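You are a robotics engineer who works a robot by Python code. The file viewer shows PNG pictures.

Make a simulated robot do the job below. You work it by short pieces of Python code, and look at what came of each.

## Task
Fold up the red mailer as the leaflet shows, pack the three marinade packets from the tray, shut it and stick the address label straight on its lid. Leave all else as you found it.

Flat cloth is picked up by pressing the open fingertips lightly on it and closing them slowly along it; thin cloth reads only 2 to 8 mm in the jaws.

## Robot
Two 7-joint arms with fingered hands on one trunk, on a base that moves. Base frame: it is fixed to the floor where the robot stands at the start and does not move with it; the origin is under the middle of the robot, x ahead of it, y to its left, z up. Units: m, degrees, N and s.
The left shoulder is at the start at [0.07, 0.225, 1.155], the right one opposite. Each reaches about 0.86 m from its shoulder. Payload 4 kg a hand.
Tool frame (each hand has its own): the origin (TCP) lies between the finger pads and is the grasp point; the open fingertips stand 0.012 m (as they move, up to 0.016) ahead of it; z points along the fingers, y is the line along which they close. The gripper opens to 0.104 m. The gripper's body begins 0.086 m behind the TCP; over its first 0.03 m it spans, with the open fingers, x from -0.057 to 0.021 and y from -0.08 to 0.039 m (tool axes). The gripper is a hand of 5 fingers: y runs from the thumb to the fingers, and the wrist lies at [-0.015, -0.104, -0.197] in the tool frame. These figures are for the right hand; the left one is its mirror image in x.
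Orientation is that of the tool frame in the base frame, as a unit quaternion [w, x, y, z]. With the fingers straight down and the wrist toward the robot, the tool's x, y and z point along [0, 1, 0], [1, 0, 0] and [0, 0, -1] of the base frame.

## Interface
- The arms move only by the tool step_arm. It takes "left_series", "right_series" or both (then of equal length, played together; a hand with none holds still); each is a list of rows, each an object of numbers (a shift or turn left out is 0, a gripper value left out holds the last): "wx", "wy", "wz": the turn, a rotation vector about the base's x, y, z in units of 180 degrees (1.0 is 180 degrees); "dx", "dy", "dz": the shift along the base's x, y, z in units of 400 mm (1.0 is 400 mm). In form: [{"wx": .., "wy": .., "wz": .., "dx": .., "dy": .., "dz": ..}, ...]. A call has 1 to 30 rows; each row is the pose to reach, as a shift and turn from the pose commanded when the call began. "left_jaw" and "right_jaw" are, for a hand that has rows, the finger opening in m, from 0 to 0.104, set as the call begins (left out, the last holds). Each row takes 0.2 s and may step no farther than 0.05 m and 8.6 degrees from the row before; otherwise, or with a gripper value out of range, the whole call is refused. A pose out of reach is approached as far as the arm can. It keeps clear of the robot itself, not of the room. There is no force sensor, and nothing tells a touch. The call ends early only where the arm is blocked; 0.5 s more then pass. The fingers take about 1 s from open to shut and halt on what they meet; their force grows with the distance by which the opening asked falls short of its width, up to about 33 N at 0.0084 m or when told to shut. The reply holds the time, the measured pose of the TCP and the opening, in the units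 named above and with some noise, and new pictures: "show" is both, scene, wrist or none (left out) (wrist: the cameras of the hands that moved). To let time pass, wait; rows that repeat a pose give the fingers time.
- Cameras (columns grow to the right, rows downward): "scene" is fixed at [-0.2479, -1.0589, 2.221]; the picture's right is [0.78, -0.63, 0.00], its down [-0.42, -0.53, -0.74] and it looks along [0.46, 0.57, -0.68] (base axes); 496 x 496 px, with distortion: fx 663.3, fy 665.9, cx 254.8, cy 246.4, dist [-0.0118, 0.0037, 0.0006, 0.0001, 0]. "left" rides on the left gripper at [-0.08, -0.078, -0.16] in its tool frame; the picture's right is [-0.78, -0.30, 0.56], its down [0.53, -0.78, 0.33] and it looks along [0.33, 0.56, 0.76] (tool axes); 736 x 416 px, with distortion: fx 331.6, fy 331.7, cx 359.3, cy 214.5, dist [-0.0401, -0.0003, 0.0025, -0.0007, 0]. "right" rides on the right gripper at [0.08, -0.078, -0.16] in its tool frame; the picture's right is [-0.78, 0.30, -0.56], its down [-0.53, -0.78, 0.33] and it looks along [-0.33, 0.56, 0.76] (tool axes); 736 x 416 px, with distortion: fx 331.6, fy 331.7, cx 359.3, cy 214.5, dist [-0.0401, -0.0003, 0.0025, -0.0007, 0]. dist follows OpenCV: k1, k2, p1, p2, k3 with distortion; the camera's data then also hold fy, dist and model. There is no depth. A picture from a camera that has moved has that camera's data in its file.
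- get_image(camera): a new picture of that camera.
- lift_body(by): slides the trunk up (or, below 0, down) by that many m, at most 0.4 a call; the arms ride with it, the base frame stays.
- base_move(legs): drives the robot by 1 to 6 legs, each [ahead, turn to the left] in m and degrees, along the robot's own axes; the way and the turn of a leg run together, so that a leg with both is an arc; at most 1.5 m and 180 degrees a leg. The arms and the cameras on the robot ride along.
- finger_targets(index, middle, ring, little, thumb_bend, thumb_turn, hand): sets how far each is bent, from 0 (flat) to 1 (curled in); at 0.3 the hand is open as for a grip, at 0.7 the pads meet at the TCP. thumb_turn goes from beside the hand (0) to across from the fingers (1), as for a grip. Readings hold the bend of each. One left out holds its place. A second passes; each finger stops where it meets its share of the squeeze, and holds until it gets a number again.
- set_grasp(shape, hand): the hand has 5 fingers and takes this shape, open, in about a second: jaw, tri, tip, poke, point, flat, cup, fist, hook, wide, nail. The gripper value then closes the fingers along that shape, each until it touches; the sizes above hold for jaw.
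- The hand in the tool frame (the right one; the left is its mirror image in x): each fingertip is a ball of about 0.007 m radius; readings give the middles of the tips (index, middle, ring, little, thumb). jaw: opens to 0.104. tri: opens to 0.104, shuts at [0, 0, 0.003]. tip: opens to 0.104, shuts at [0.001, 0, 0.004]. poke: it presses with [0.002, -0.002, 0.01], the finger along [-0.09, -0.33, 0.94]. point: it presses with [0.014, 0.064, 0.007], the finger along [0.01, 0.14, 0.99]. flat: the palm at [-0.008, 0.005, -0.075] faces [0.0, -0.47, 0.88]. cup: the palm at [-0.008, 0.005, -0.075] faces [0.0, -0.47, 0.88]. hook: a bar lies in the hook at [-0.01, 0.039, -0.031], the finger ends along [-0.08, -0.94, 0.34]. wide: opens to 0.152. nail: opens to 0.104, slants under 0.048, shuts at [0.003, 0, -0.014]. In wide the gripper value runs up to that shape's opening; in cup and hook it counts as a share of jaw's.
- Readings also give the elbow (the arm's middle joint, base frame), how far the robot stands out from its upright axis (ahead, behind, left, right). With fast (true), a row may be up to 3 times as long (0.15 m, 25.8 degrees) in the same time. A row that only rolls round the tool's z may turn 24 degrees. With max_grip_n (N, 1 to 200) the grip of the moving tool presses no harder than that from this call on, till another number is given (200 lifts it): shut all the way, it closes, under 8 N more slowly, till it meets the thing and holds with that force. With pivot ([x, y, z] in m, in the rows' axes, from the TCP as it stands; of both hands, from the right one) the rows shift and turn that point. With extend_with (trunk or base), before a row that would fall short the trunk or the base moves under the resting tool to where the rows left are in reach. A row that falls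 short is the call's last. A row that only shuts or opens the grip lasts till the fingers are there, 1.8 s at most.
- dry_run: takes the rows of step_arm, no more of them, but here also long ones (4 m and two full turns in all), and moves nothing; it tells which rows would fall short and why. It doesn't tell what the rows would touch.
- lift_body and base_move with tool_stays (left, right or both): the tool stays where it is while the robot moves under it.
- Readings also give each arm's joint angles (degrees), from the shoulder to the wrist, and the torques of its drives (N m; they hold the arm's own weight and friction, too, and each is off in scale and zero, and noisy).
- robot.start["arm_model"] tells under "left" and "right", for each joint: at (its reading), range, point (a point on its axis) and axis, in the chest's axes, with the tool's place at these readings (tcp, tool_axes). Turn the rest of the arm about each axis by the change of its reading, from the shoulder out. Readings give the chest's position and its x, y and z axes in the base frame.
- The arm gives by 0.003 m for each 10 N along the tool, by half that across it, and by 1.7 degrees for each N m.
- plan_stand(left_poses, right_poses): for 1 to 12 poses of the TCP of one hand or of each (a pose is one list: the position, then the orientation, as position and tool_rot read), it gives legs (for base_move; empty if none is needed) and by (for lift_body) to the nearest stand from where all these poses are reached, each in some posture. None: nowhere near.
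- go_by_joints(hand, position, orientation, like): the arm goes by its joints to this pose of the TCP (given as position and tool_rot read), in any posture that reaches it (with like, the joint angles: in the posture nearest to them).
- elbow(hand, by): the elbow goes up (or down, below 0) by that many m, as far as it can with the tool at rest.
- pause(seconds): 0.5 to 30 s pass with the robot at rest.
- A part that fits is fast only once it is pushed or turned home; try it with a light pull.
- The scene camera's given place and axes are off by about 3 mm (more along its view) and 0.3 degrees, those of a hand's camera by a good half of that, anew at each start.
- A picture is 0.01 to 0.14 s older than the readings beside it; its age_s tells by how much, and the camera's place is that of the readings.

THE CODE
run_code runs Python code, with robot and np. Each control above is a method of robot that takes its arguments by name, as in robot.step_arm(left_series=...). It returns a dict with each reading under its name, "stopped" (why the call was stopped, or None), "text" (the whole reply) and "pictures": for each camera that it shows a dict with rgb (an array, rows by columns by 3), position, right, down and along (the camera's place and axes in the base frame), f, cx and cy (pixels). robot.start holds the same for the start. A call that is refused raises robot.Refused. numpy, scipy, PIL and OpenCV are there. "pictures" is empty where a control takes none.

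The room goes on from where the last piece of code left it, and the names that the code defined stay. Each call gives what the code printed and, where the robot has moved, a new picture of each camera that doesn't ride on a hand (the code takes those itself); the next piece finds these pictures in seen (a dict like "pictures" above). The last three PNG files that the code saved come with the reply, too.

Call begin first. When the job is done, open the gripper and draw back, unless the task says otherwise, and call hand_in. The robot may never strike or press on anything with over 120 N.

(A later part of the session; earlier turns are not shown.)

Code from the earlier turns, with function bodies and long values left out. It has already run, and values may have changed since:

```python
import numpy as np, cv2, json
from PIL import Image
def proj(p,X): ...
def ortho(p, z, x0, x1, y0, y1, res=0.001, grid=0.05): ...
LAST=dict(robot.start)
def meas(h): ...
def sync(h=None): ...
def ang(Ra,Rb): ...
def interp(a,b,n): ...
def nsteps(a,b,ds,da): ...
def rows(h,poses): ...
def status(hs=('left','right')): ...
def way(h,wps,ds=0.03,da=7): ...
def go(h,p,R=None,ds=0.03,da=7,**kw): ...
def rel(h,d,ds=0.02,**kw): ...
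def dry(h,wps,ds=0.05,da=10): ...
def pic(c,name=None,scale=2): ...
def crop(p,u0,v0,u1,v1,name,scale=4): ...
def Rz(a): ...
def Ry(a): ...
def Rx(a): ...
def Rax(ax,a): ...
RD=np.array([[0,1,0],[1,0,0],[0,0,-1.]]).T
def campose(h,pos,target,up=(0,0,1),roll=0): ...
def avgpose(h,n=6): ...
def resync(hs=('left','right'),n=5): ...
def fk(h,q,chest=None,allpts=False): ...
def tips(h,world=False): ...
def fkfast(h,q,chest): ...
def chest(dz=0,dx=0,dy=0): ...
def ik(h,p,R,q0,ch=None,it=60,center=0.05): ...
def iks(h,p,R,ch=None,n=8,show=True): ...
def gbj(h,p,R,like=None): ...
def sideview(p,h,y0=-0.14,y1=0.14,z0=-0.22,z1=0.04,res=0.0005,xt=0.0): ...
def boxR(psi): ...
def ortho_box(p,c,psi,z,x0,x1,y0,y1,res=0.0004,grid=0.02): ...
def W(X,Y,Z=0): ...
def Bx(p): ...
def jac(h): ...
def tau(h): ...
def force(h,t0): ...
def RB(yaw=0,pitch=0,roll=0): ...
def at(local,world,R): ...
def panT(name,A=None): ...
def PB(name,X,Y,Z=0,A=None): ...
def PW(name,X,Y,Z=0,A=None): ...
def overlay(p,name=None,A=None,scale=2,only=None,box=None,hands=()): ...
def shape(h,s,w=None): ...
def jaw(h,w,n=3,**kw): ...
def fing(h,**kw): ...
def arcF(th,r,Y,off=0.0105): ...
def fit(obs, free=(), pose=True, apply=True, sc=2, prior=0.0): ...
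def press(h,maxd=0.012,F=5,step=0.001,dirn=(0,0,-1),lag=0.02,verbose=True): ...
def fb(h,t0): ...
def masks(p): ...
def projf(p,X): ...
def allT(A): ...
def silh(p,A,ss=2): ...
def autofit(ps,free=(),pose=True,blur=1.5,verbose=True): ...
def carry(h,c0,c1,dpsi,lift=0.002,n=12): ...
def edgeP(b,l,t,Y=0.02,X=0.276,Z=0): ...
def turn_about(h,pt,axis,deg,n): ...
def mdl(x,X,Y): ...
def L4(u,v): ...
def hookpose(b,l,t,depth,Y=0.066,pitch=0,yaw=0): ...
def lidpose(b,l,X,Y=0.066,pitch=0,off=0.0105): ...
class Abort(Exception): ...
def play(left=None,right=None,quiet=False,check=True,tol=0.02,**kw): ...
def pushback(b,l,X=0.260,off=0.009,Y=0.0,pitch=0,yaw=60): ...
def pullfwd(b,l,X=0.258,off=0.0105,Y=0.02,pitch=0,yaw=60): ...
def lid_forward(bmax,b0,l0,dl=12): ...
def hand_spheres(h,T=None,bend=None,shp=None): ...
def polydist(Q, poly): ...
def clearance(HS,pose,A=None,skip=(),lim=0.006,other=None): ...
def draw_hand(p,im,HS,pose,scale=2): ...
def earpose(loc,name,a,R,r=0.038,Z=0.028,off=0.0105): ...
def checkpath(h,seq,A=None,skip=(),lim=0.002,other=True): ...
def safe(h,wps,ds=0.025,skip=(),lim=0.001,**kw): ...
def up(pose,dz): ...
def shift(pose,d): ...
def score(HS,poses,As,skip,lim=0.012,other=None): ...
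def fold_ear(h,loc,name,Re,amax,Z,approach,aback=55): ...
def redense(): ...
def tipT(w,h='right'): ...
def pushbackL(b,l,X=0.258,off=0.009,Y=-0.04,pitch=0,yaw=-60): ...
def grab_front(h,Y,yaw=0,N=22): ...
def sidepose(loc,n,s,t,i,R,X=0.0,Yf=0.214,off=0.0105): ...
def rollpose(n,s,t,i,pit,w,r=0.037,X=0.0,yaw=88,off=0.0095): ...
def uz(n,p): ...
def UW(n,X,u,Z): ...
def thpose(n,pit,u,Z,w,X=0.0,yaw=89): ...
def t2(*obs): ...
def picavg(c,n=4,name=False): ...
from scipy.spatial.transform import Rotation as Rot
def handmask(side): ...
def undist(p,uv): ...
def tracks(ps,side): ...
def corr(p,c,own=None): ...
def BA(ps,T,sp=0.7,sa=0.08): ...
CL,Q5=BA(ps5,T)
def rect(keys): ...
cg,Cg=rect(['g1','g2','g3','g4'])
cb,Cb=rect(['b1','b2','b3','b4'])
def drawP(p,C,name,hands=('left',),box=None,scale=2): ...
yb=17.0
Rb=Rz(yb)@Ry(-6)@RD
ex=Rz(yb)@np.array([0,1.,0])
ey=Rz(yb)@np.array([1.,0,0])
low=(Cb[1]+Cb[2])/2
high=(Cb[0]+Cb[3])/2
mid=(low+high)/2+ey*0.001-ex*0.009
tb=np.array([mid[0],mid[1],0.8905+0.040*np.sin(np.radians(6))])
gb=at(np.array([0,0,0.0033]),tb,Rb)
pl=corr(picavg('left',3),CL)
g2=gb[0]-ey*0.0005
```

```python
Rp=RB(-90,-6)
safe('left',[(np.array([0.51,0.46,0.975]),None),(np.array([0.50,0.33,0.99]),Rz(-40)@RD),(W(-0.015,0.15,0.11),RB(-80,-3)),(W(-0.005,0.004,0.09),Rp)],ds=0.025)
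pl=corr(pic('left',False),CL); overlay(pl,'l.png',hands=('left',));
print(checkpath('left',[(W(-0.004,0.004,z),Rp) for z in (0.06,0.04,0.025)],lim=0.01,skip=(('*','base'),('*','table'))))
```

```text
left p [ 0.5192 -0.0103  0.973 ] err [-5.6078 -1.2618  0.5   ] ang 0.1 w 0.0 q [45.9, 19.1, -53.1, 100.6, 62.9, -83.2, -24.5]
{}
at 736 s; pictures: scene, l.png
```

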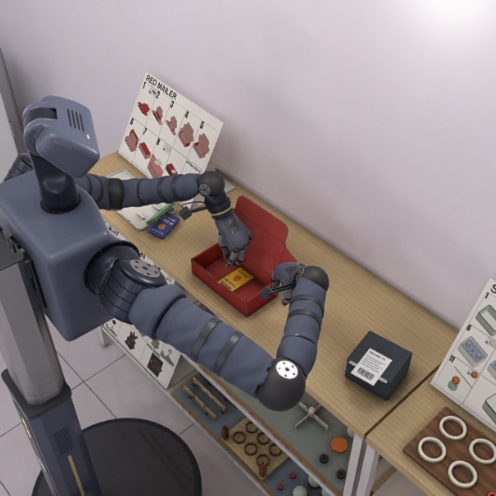

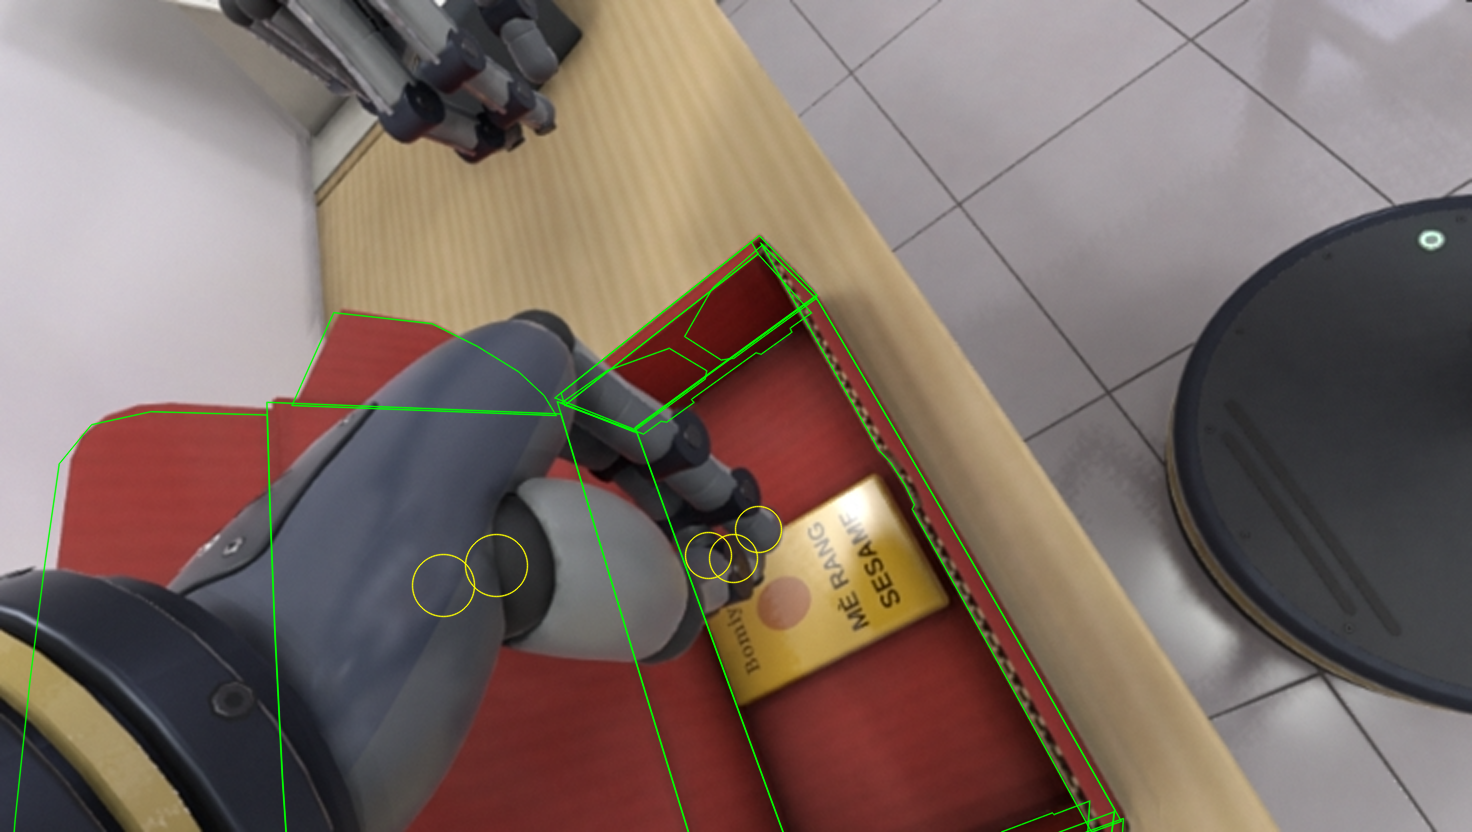

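```python
jaw('left',0.066,n=2)
safe('left',[(W(-0.015,0.15,0.11),RB(-80,0)),(np.array([0.49,0.42,0.995]),Rz(-50)@RD)],ds=0.03)
p1=corr(picavg('left',3),CL); drawP(p1,[Cg],'l0.png')
safe('left',[(np.array([0.50,0.40,0.985]),Rz(-5)@RD)],ds=0.03)
p2=corr(picavg('left',3),CL); drawP(p2,[Cg],'l1.png')
Image.fromarray(ortho(p2,0.890,0.40,0.64,0.18,0.48,res=0.0003,grid=0.02)).save('o.png')
```

```text
left p [0.4902 0.4223 0.9948] err [ 0.2  2.3 -0.2] ang 0.3 w 0.0661 q [-19.8, 78.8, 11.1, 103.2, 104.9, -56.4, -49.2]
left p [0.498  0.399  0.9852] err [-2.  -1.   0.2] ang 0.2 w 0.0661 q [-25.3, 73.9, 13.1, 121.1, 55.1, -52.6, 27.0]
at 743 s; pictures: scene, l0.png, l1.png, o.png
```

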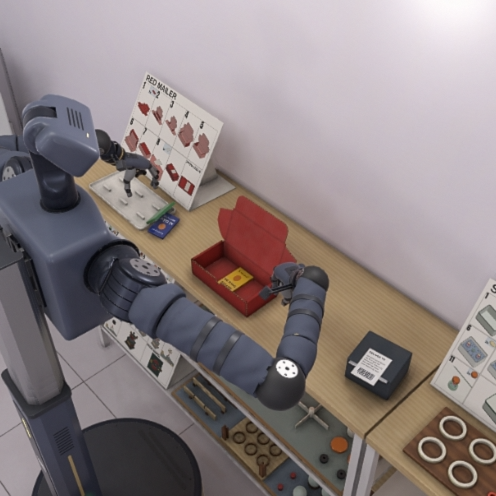

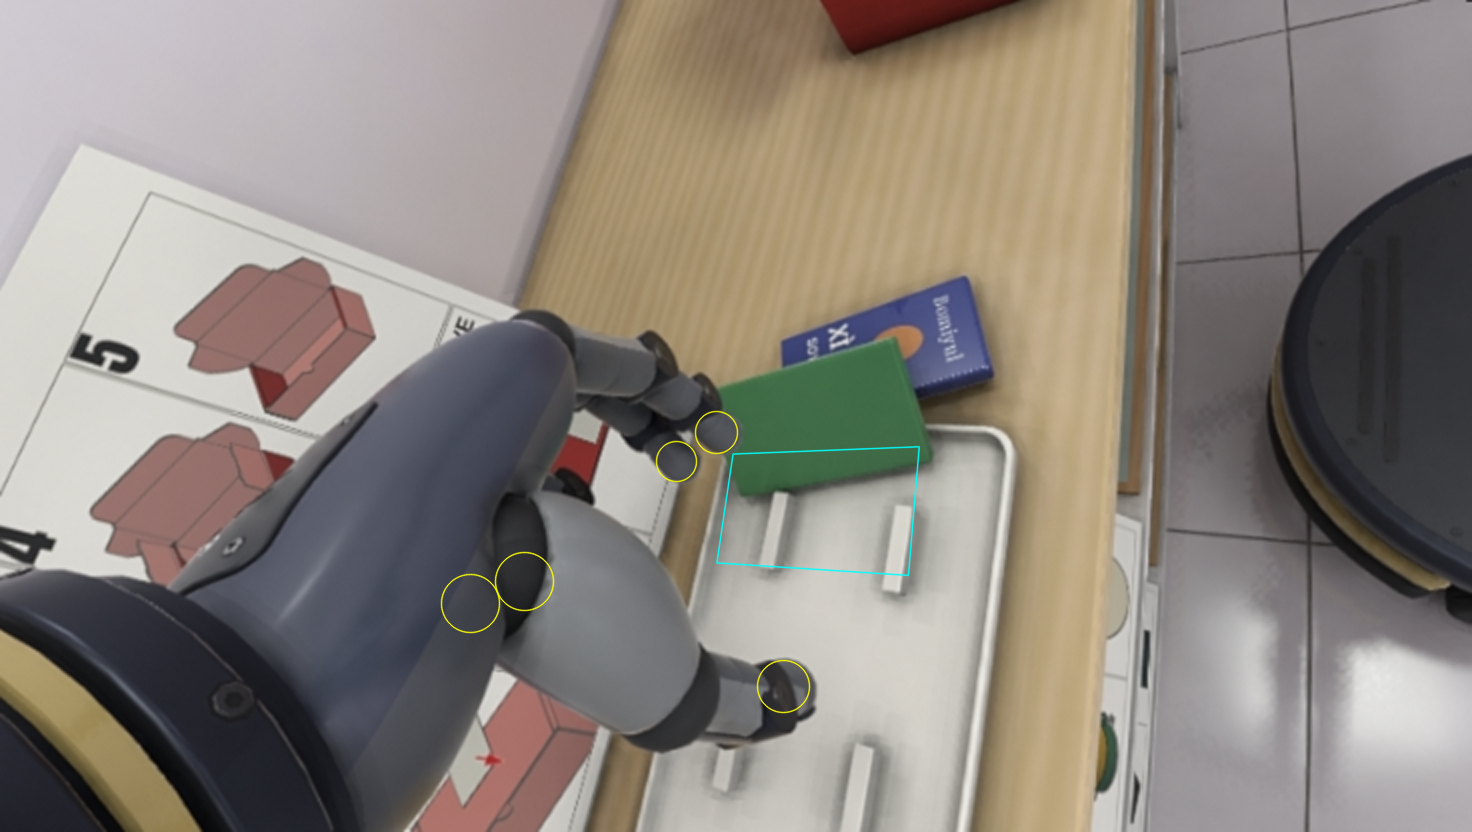

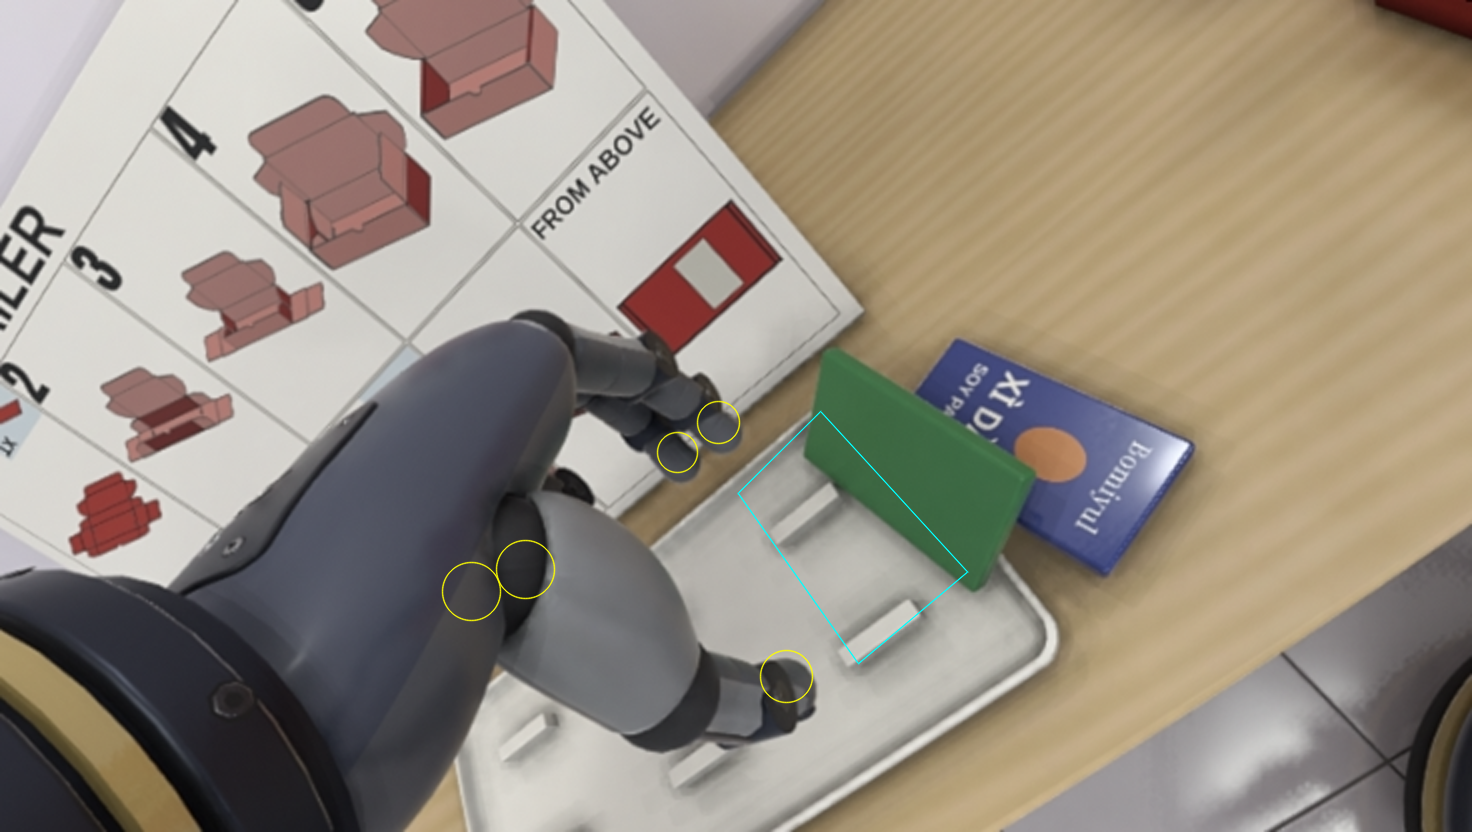

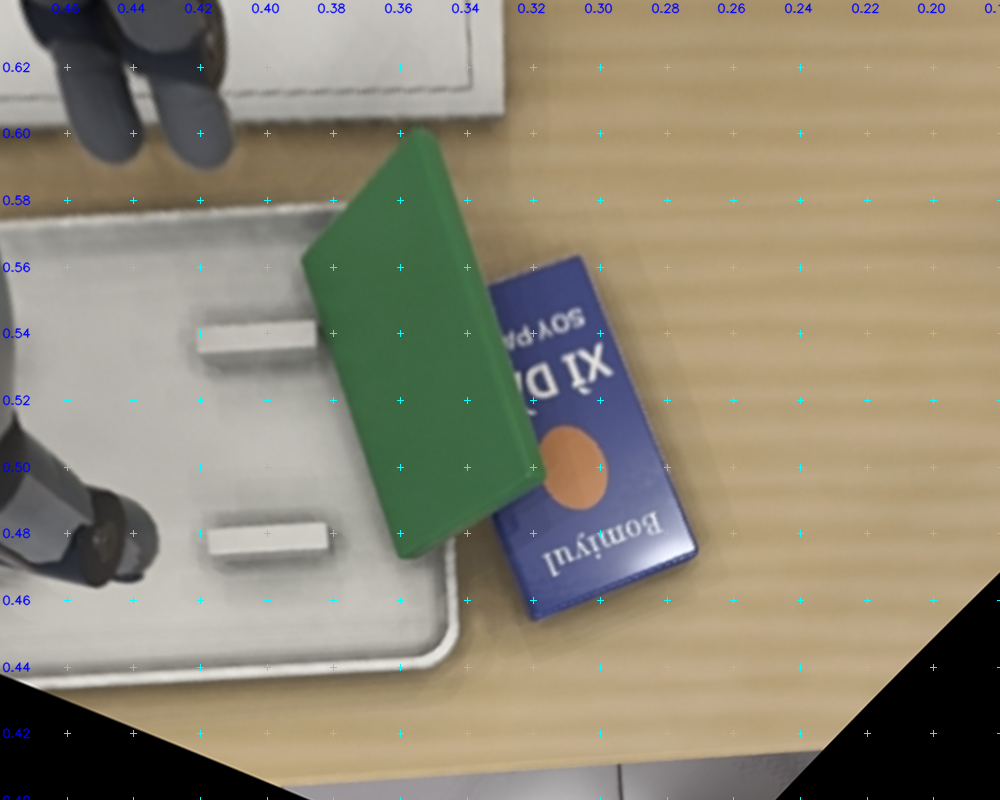

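```python
PD=np.array([0.0935,0.053,0.009])
def pkverts(c,R,D=PD): return np.array([c+R@(D/2*np.array([a,b,d])) for a in(-1,1) for b in(-1,1) for d in(-1,1)])
def pksil(p,c,R,ss=4):
    uv=(proj(p,pkverts(c,R))+0.5)*ss-0.5; im=np.zeros((416*ss,736*ss),np.uint8)
    cv2.fillConvexPoly(im,cv2.convexHull(np.round(uv*16).astype(np.int32)),255,cv2.LINE_AA,4)
    return cv2.resize(im,(736,416),interpolation=cv2.INTER_AREA)/255.
def cmask(p,col):
    h=cv2.cvtColor(np.ascontiguousarray(p['rgb']).astype(np.uint8),cv2.COLOR_RGB2HSV)
    lo,hi={'g':(45,85),'b':(108,130),'y':(20,32)}[col]
    m=((h[...,0]>=lo)&(h[...,0]<=hi)&(h[...,1]>(70 if col!='y' else 150))).astype(np.uint8)
    n,l,st,_=cv2.connectedComponentsWithStats(m); m=(l==1+np.argmax(st[1:,4])).astype(np.uint8)
    cs,_=cv2.findContours(m,cv2.RETR_EXTERNAL,cv2.CHAIN_APPROX_NONE); o=np.zeros_like(m); cv2.drawContours(o,cs,-1,1,-1); return o.astype(float)
def pkfit(ps,col,c,R,ign=None):
    M=[cmask(p,col) for p in ps]; G=[np.ones((416,736)) if ign is None else 1-ign[i] for i in range(len(ps))]
    for b in (4,2,1):
        for it in range(4):
            def res(x): return np.concatenate([cv2.GaussianBlur((pksil(p,c+x[:3]*1e-3,Rot.from_rotvec(np.radians(x[3:])).as_matrix()@R)-m)*g,(0,0),b)[::2,::2].ravel() for p,m,g in zip(ps,M,G)])
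            r=res(np.zeros(6)); J=np.stack([(res(e*0.7)-res(-e*0.7))/1.4 for e in np.eye(6)],1)
            dx=np.clip(-np.linalg.solve(J.T@J+0.01*np.eye(6),J.T@r),-5,5); c=c+dx[:3]*1e-3; R=Rot.from_rotvec(np.radians(dx[3:])).as_matrix()@R
    print('c',np.round(c,4),'axes',np.round(R.T,3),'res',np.abs(r).sum().round(1)); return c,R
def pkdraw(p,L,name,hands=('left',)):
    Cs=[]
    for c,R in L:
        V=pkverts(c,R); Cs+=[V[[0,2,6,4]],V[[1,3,7,5]]]
    drawP(p,Cs,name,hands)
print(t2((p1,741,495),(p2,804,456)),t2((p1,930,461),(p2,972,590)),t2((p1,893,340),(p2,1023,474)))
Rg0=Rz(18)@Rx(-65); cg,Rg=pkfit([p1,p2],'g',np.array([0.522,0.358,0.91]),Rg0,ign=[handmask('left')==0]*2 and [cv2.dilate(((np.abs(np.asarray(p['rgb'],float)[...,1]-np.asarray(p['rgb'],float)[...,0])<12)&(np.asarray(p['rgb']).max(2)<110)).astype(np.uint8),np.ones((3,3))) for p in (p1,p2)])
pkdraw(p1,[(cg,Rg)],'l0.png',()); pkdraw(p2,[(cg,Rg)],'l1.png',())
```

```text
(array([0.5605, 0.3889, 0.8948]), array([1.1, 1.1])) (array([0.4734, 0.3601, 0.8925]), array([0.7, 0.7])) (array([0.486 , 0.3211, 0.9273]), array([0.1, 0.1]))
c [0.5236 0.3531 0.9076] axes [[ 0.952  0.306  0.001]
 [-0.219  0.685 -0.695]
 [-0.214  0.661  0.719]] res 41.3
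at 743 s; pictures: l0.png, l1.png
```

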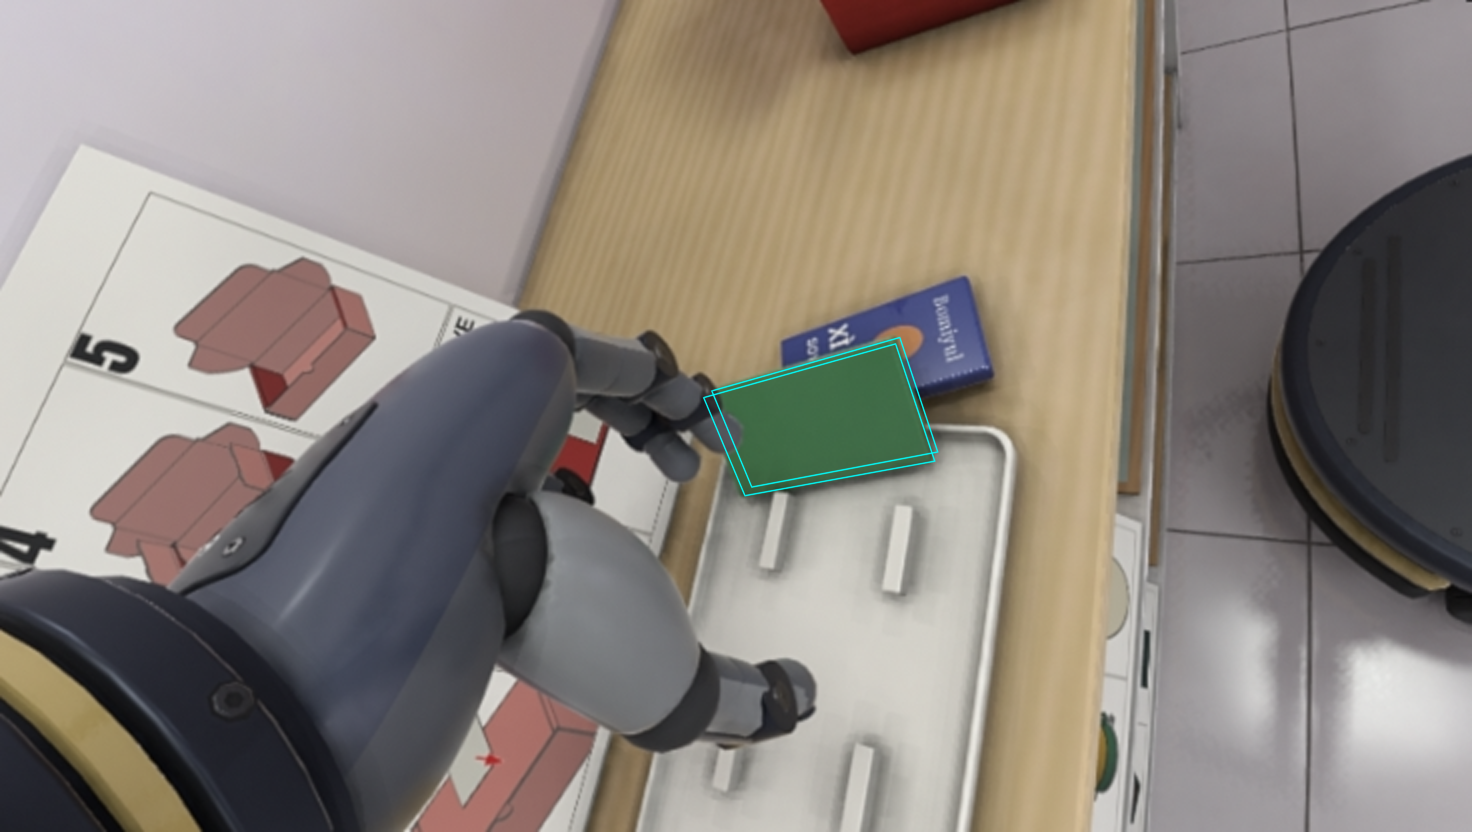

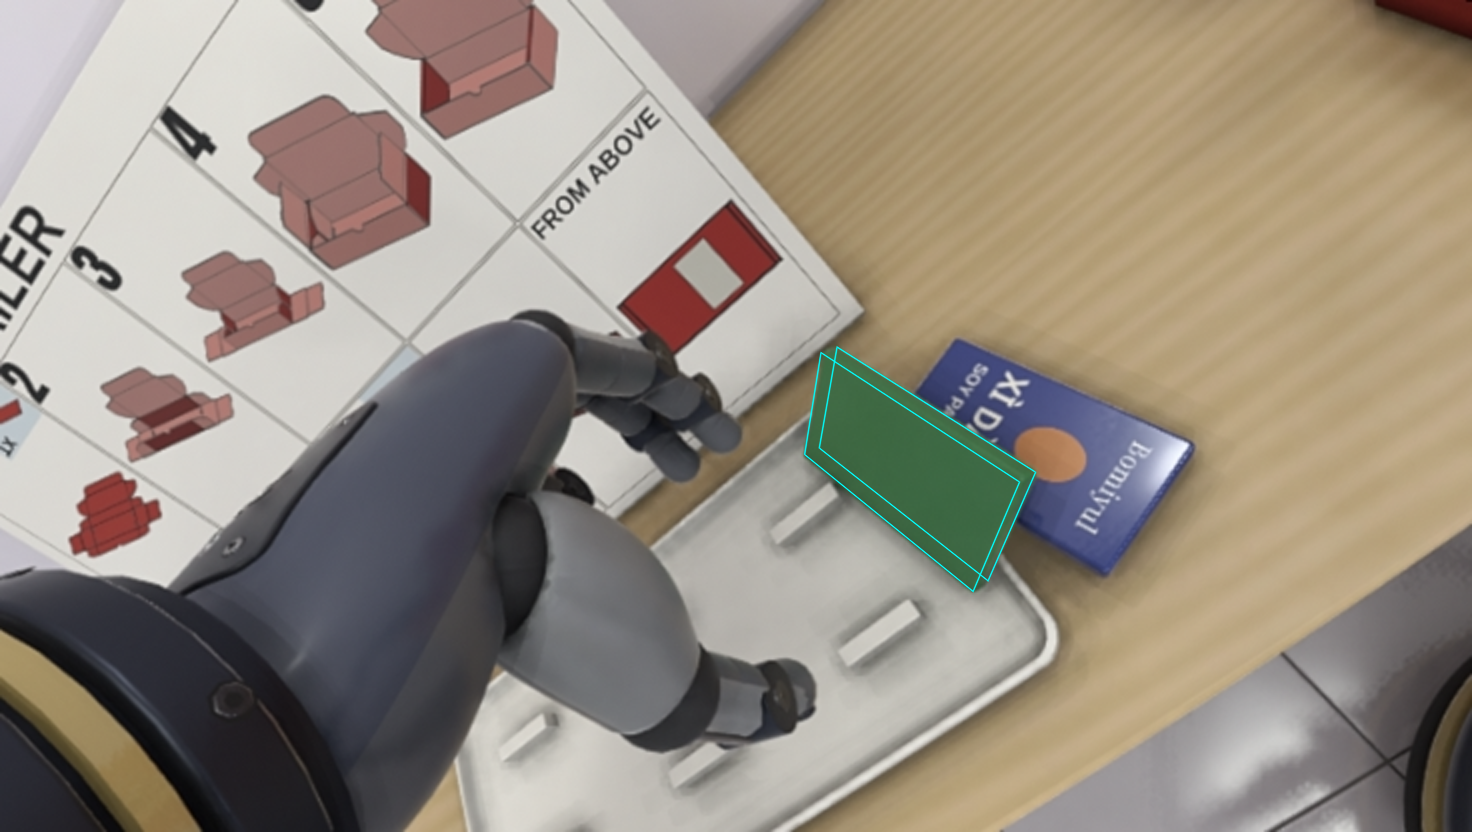

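```python
xg=Rg[:,1].copy(); yg=Rg[:,0].copy(); zg=np.cross(xg,yg); Rgr=np.stack([xg,yg,zg],1)
gg=cg-0.003*xg-0.0015*zg
jaw('left',0.104,n=3); print(tips('left'))
pre=(gg-0.05*zg,Rgr)
wps=[(np.array([0.50,0.41,0.985]),Rz(10)@Rx(-20)@RD),pre,(gg,Rgr)]
print(np.round(Rz(17.8)@Rx(-44)@RD,3),np.round(Rgr,3))
print(checkpath('left',way('left',wps,0.006,3),lim=0.012))
print(dry('left',way('left',wps,0.03)))
N,Pl,r=hand_spheres('left'); X=Pl@Rgr.T+gg
for nm in sorted(set(N)):
    i=np.where(N==nm)[0]; j=i[np.argmin(X[i,2]-r[i])]
    if X[j,2]-r[j]<0.91: print(nm,np.round(X[j],4),np.round(X[j,2]-r[j],4))
```

```text
[[-0.0089  0.059   0.0032]
 [ 0.0081  0.0592  0.0042]
 [ 0.0254 -0.0066 -0.0559]
 [ 0.0365 -0.008  -0.0628]
 [-0.0001 -0.0596  0.0021]]
[[-0.22   0.952  0.212]
 [ 0.685  0.306 -0.661]
 [-0.695  0.    -0.719]] [[-0.219  0.952  0.214]
 [ 0.685  0.306 -0.661]
 [-0.695  0.001 -0.719]]
{}
every row is in reach
left fingertips at the last pose, as now bent (base frame): [[0.581, 0.362, 0.916], [0.578, 0.373, 0.902], [0.498, 0.403, 0.934], [0.494, 0.415, 0.931], [0.466, 0.332, 0.91]]
index_d [0.5836 0.3607 0.9134] 0.9064
little_m [0.5332 0.4148 0.9112] 0.9032
little_p [0.5332 0.4148 0.9112] 0.9027
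middle_d [0.58   0.3716 0.9008] 0.8938
middle_m [0.5743 0.3843 0.9152] 0.9072
ring_m [0.5386 0.402  0.9171] 0.9091
ring_p [0.5386 0.402  0.9171] 0.9086
thumb_d [0.4675 0.3309 0.9079] 0.8999
at 744 s; pictures: scene
```

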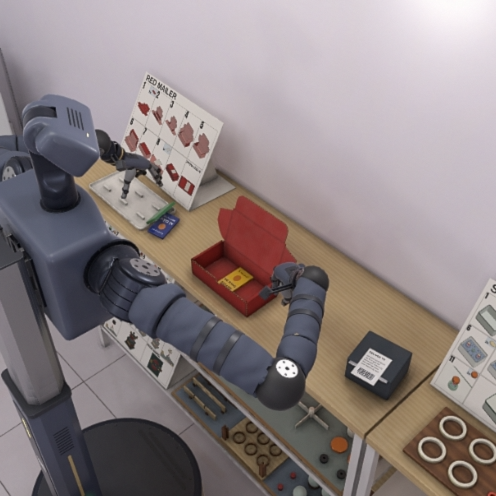

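```python
safe('left',wps[:2],ds=0.02)
p3=corr(picavg('left',3),CL)
def ignmask(p):
    a=np.asarray(p['rgb'],float); return cv2.dilate(((np.abs(a[...,1]-a[...,0])<12)&(a.max(2)<110)).astype(np.uint8),np.ones((3,3)))
ig3=np.maximum(ignmask(p3),(handmask('left')==0).astype(np.uint8)*((cmask(p3,'g')==0).astype(np.uint8)))
cg2,Rg2=pkfit([p1,p2,p3],'g',cg,Rg,ign=[ignmask(p1),ignmask(p2),ig3])
pkdraw(p3,[(cg2,Rg2)],'l0.png'); print(LAST['left_elbow'])
```

```text
left p [0.5117 0.3833 0.9456] err [-1.578  -1.7299 -1.1769] ang 0.2 w 0.1019 q [-26.3, 50.9, 18.0, 106.7, 82.9, -39.2, 20.5]
c [0.5235 0.3529 0.9094] axes [[ 0.952  0.306 -0.01 ]
 [-0.227  0.685 -0.692]
 [-0.205  0.661  0.722]] res 121.2
[0.0569, 0.4812, 1.1019]
at 746 s; pictures: scene, l0.png
```

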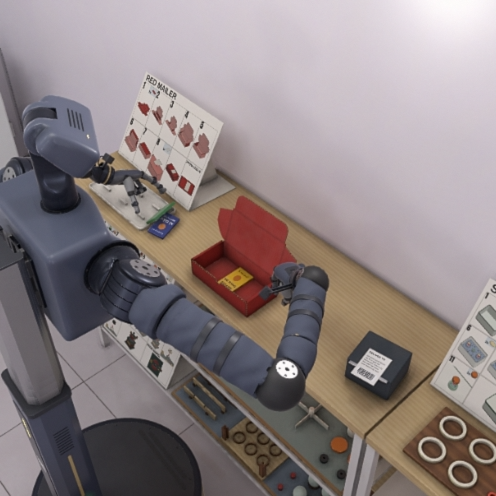

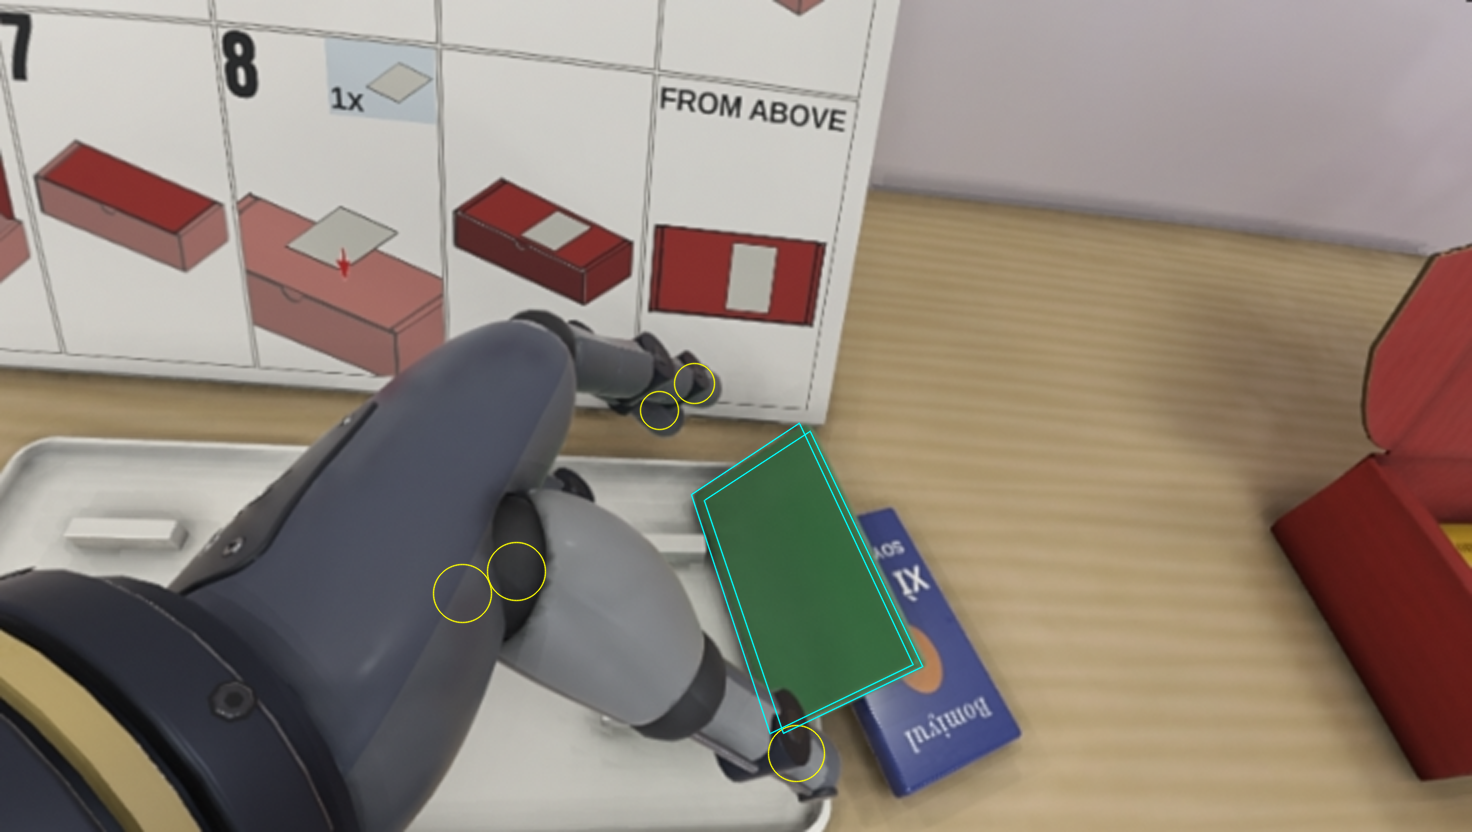

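```python
PLEAF=p3
cgm=(cg+cg2)/2
gg=cgm-0.003*xg-0.0015*zg+np.array([0.001,0.0008,0.0005])
go('left',gg-0.02*zg,Rgr,ds=0.012)
print('rel',Rgr.T@(meas('left')[0]-cgm))
go('left',gg,Rgr,ds=0.007)
print('rel',Rgr.T@(meas('left')[0]-cgm))
pkdraw(corr(picavg('left',2),CL),[(cgm,Rg)],'l0.png')
```

```text
left p [0.5198 0.3645 0.9273] err [-0.8207 -1.404   0.7198] ang 0.3 w 0.1019 q [-22.8, 49.3, 12.5, 105.9, 78.4, -37.3, 22.4]
rel [-0.0043 -0.     -0.0219]
left p [0.5229 0.3514 0.9132] err [-1.9964 -1.2867  1.008 ] ang 0.3 w 0.102 q [-20.9, 47.7, 9.3, 105.3, 75.3, -36.3, 23.5]
rel [-0.0042 -0.0011 -0.0025]
at 748 s; pictures: scene, l0.png
```

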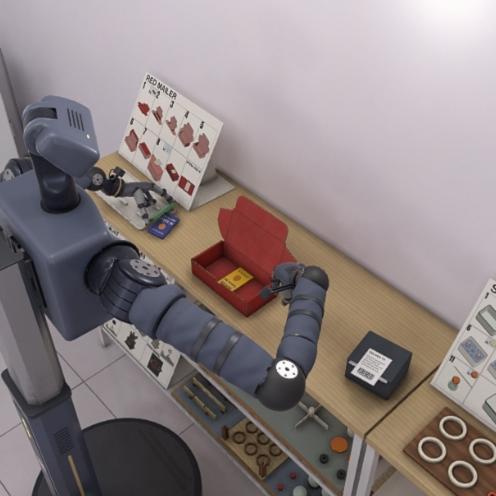

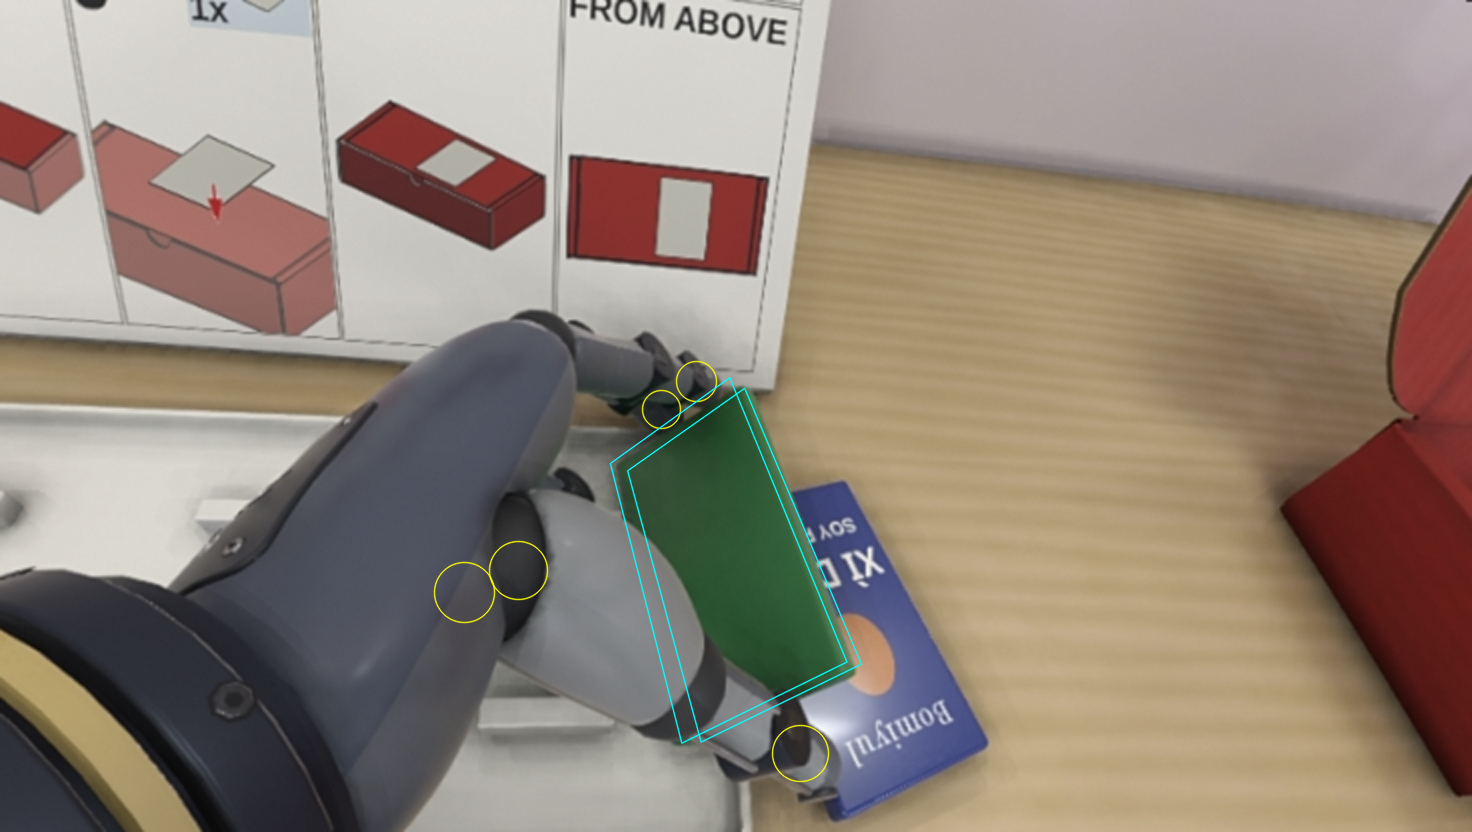

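```python
go('left',gg+0.0025*zg,Rgr,ds=0.003)
jaw('left',0.0,n=3,max_grip_n=10); status(['left'])
pkdraw(corr(pic('left',False),CL),[(cgm,Rg)],'l0.png')
rel('left',[0,0.003,0.02],ds=0.006)
a=corr(picavg('left',2),CL); robot.pause(seconds=3); b=corr(picavg('left',2),CL); status(['left'])
Image.fromarray(np.hstack([cv2.resize(q['rgb'][150:416,260:500],None,fx=3,fy=3,interpolation=cv2.INTER_CUBIC) for q in (a,b)])).save('l1.png')
ma,mb=cmask(a,'g'),cmask(b,'g'); print([np.round(np.array(np.nonzero(m)).mean(1),2) for m in (ma,mb)],ma.sum(),mb.sum())
```

```text
left p [0.5232 0.3497 0.9105] err [-2.2309 -1.3345  0.1066] ang 0.4 w 0.102 q [-20.5, 47.4, 8.8, 105.1, 74.8, -36.1, 23.6]
left p [0.5231 0.3495 0.9107] err [-2.3309 -1.5345  0.3066] ang 0.4 w 0.0913 q [-20.5, 47.4, 8.8, 105.1, 74.8, -36.2, 23.7]
left p [0.5257 0.3516 0.9318] err [ 0.2691 -2.4345  1.4066] ang 0.4 w 0.0914 q [-21.5, 49.1, 11.1, 107.5, 74.7, -37.7, 26.4]
left p [0.5257 0.3516 0.9318] err [ 0.2691 -2.4345  1.4066] ang 0.4 w 0.0914 q [-21.5, 49.1, 11.1, 107.5, 74.7, -37.7, 26.4]
[array([272.19, 366.49]), array([273.19, 366.44])] 8908.0 9100.0
at 754 s; pictures: scene, l0.png, l1.png
```

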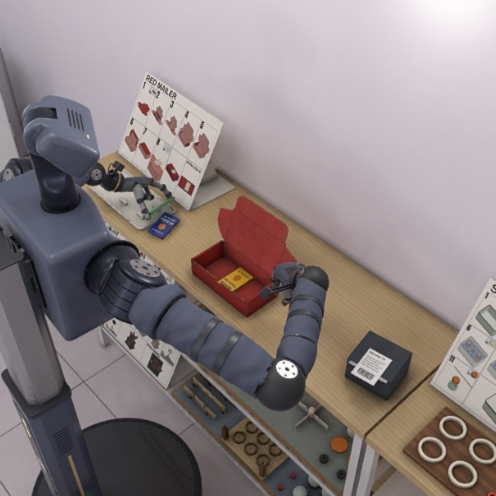

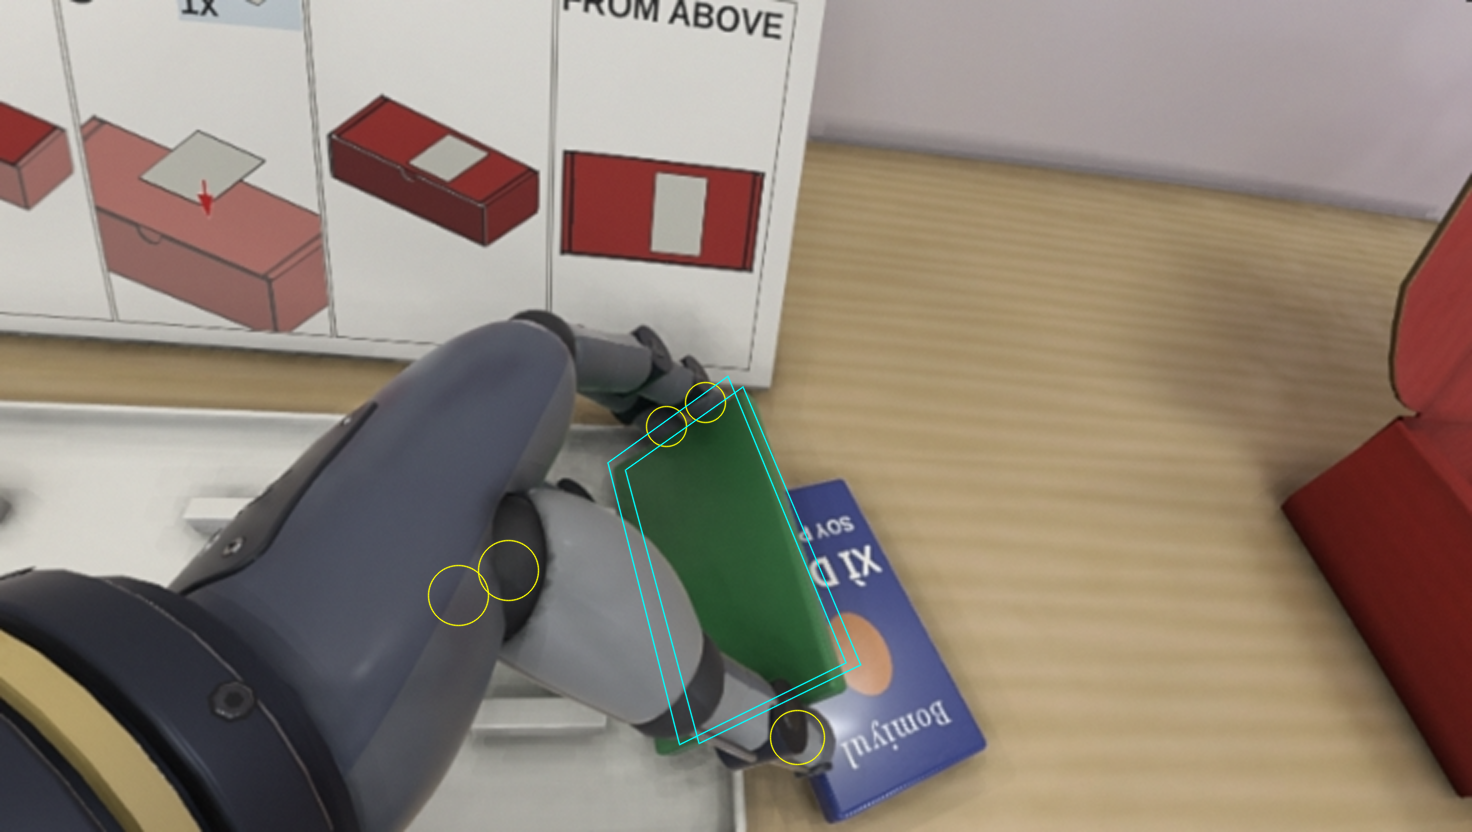

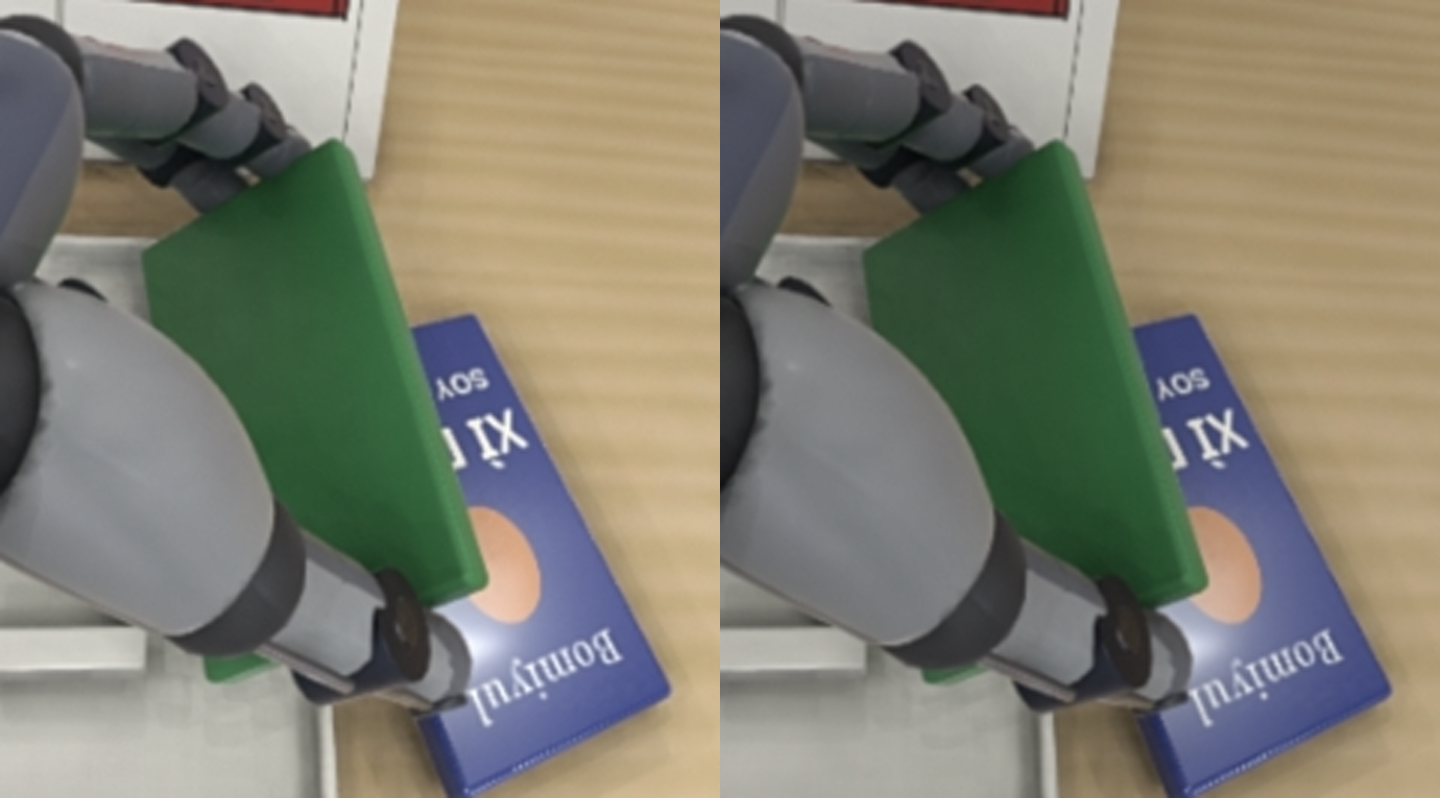

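```python
Rp=RB(-90,0)
wps=[(np.array([0.52,0.35,0.95]),Rz(10)@Rx(-20)@RD),(np.array([0.515,0.30,0.95]),Rz(-30)@RD),(np.array([0.51,0.23,0.975]),Rz(-75)@RD),(W(-0.012,0.15,0.10),Rp),(W(-0.002,0.004,0.095),Rp)]
print(checkpath('left',way('left',wps,0.006,3),lim=0.01))
play(left=way('left',wps[:2],0.012,4))
play(left=way('left',wps[2:],0.015,4))
pl=corr(picavg('left',2),CL); overlay(pl,'l.png',hands=('left',)); pr=pic('right',False); overlay(pr,'r.png',hands=('left',));
print(checkpath('left',[(W(0.0,0.004,z),Rp) for z in (0.06,0.04,0.016)],lim=0.012,skip=(('*','base'),('*','table'))))
```

```text
{}
left p [0.5152 0.2991 0.9502] err [ 0.2 -0.9  0.2] ang 0.4 w 0.0907 q [4.7, 63.1, -16.8, 118.8, 58.7, -56.5, 3.8]
left p [ 0.5257 -0.0103  0.9783] err [-2.0991 -1.4894  0.8   ] ang 0.3 w 0.0907 q [43.3, 20.7, -49.6, 100.9, 65.6, -79.2, -28.1]
{('little_p', 'B'): (7.3, 2), ('little_m', 'B'): (7.9, 2), ('little_p', 'lid'): (7.3, 2), ('little_m', 'lid'): (8.0, 2)}
at 765 s; pictures: scene, l.png, r.png
```

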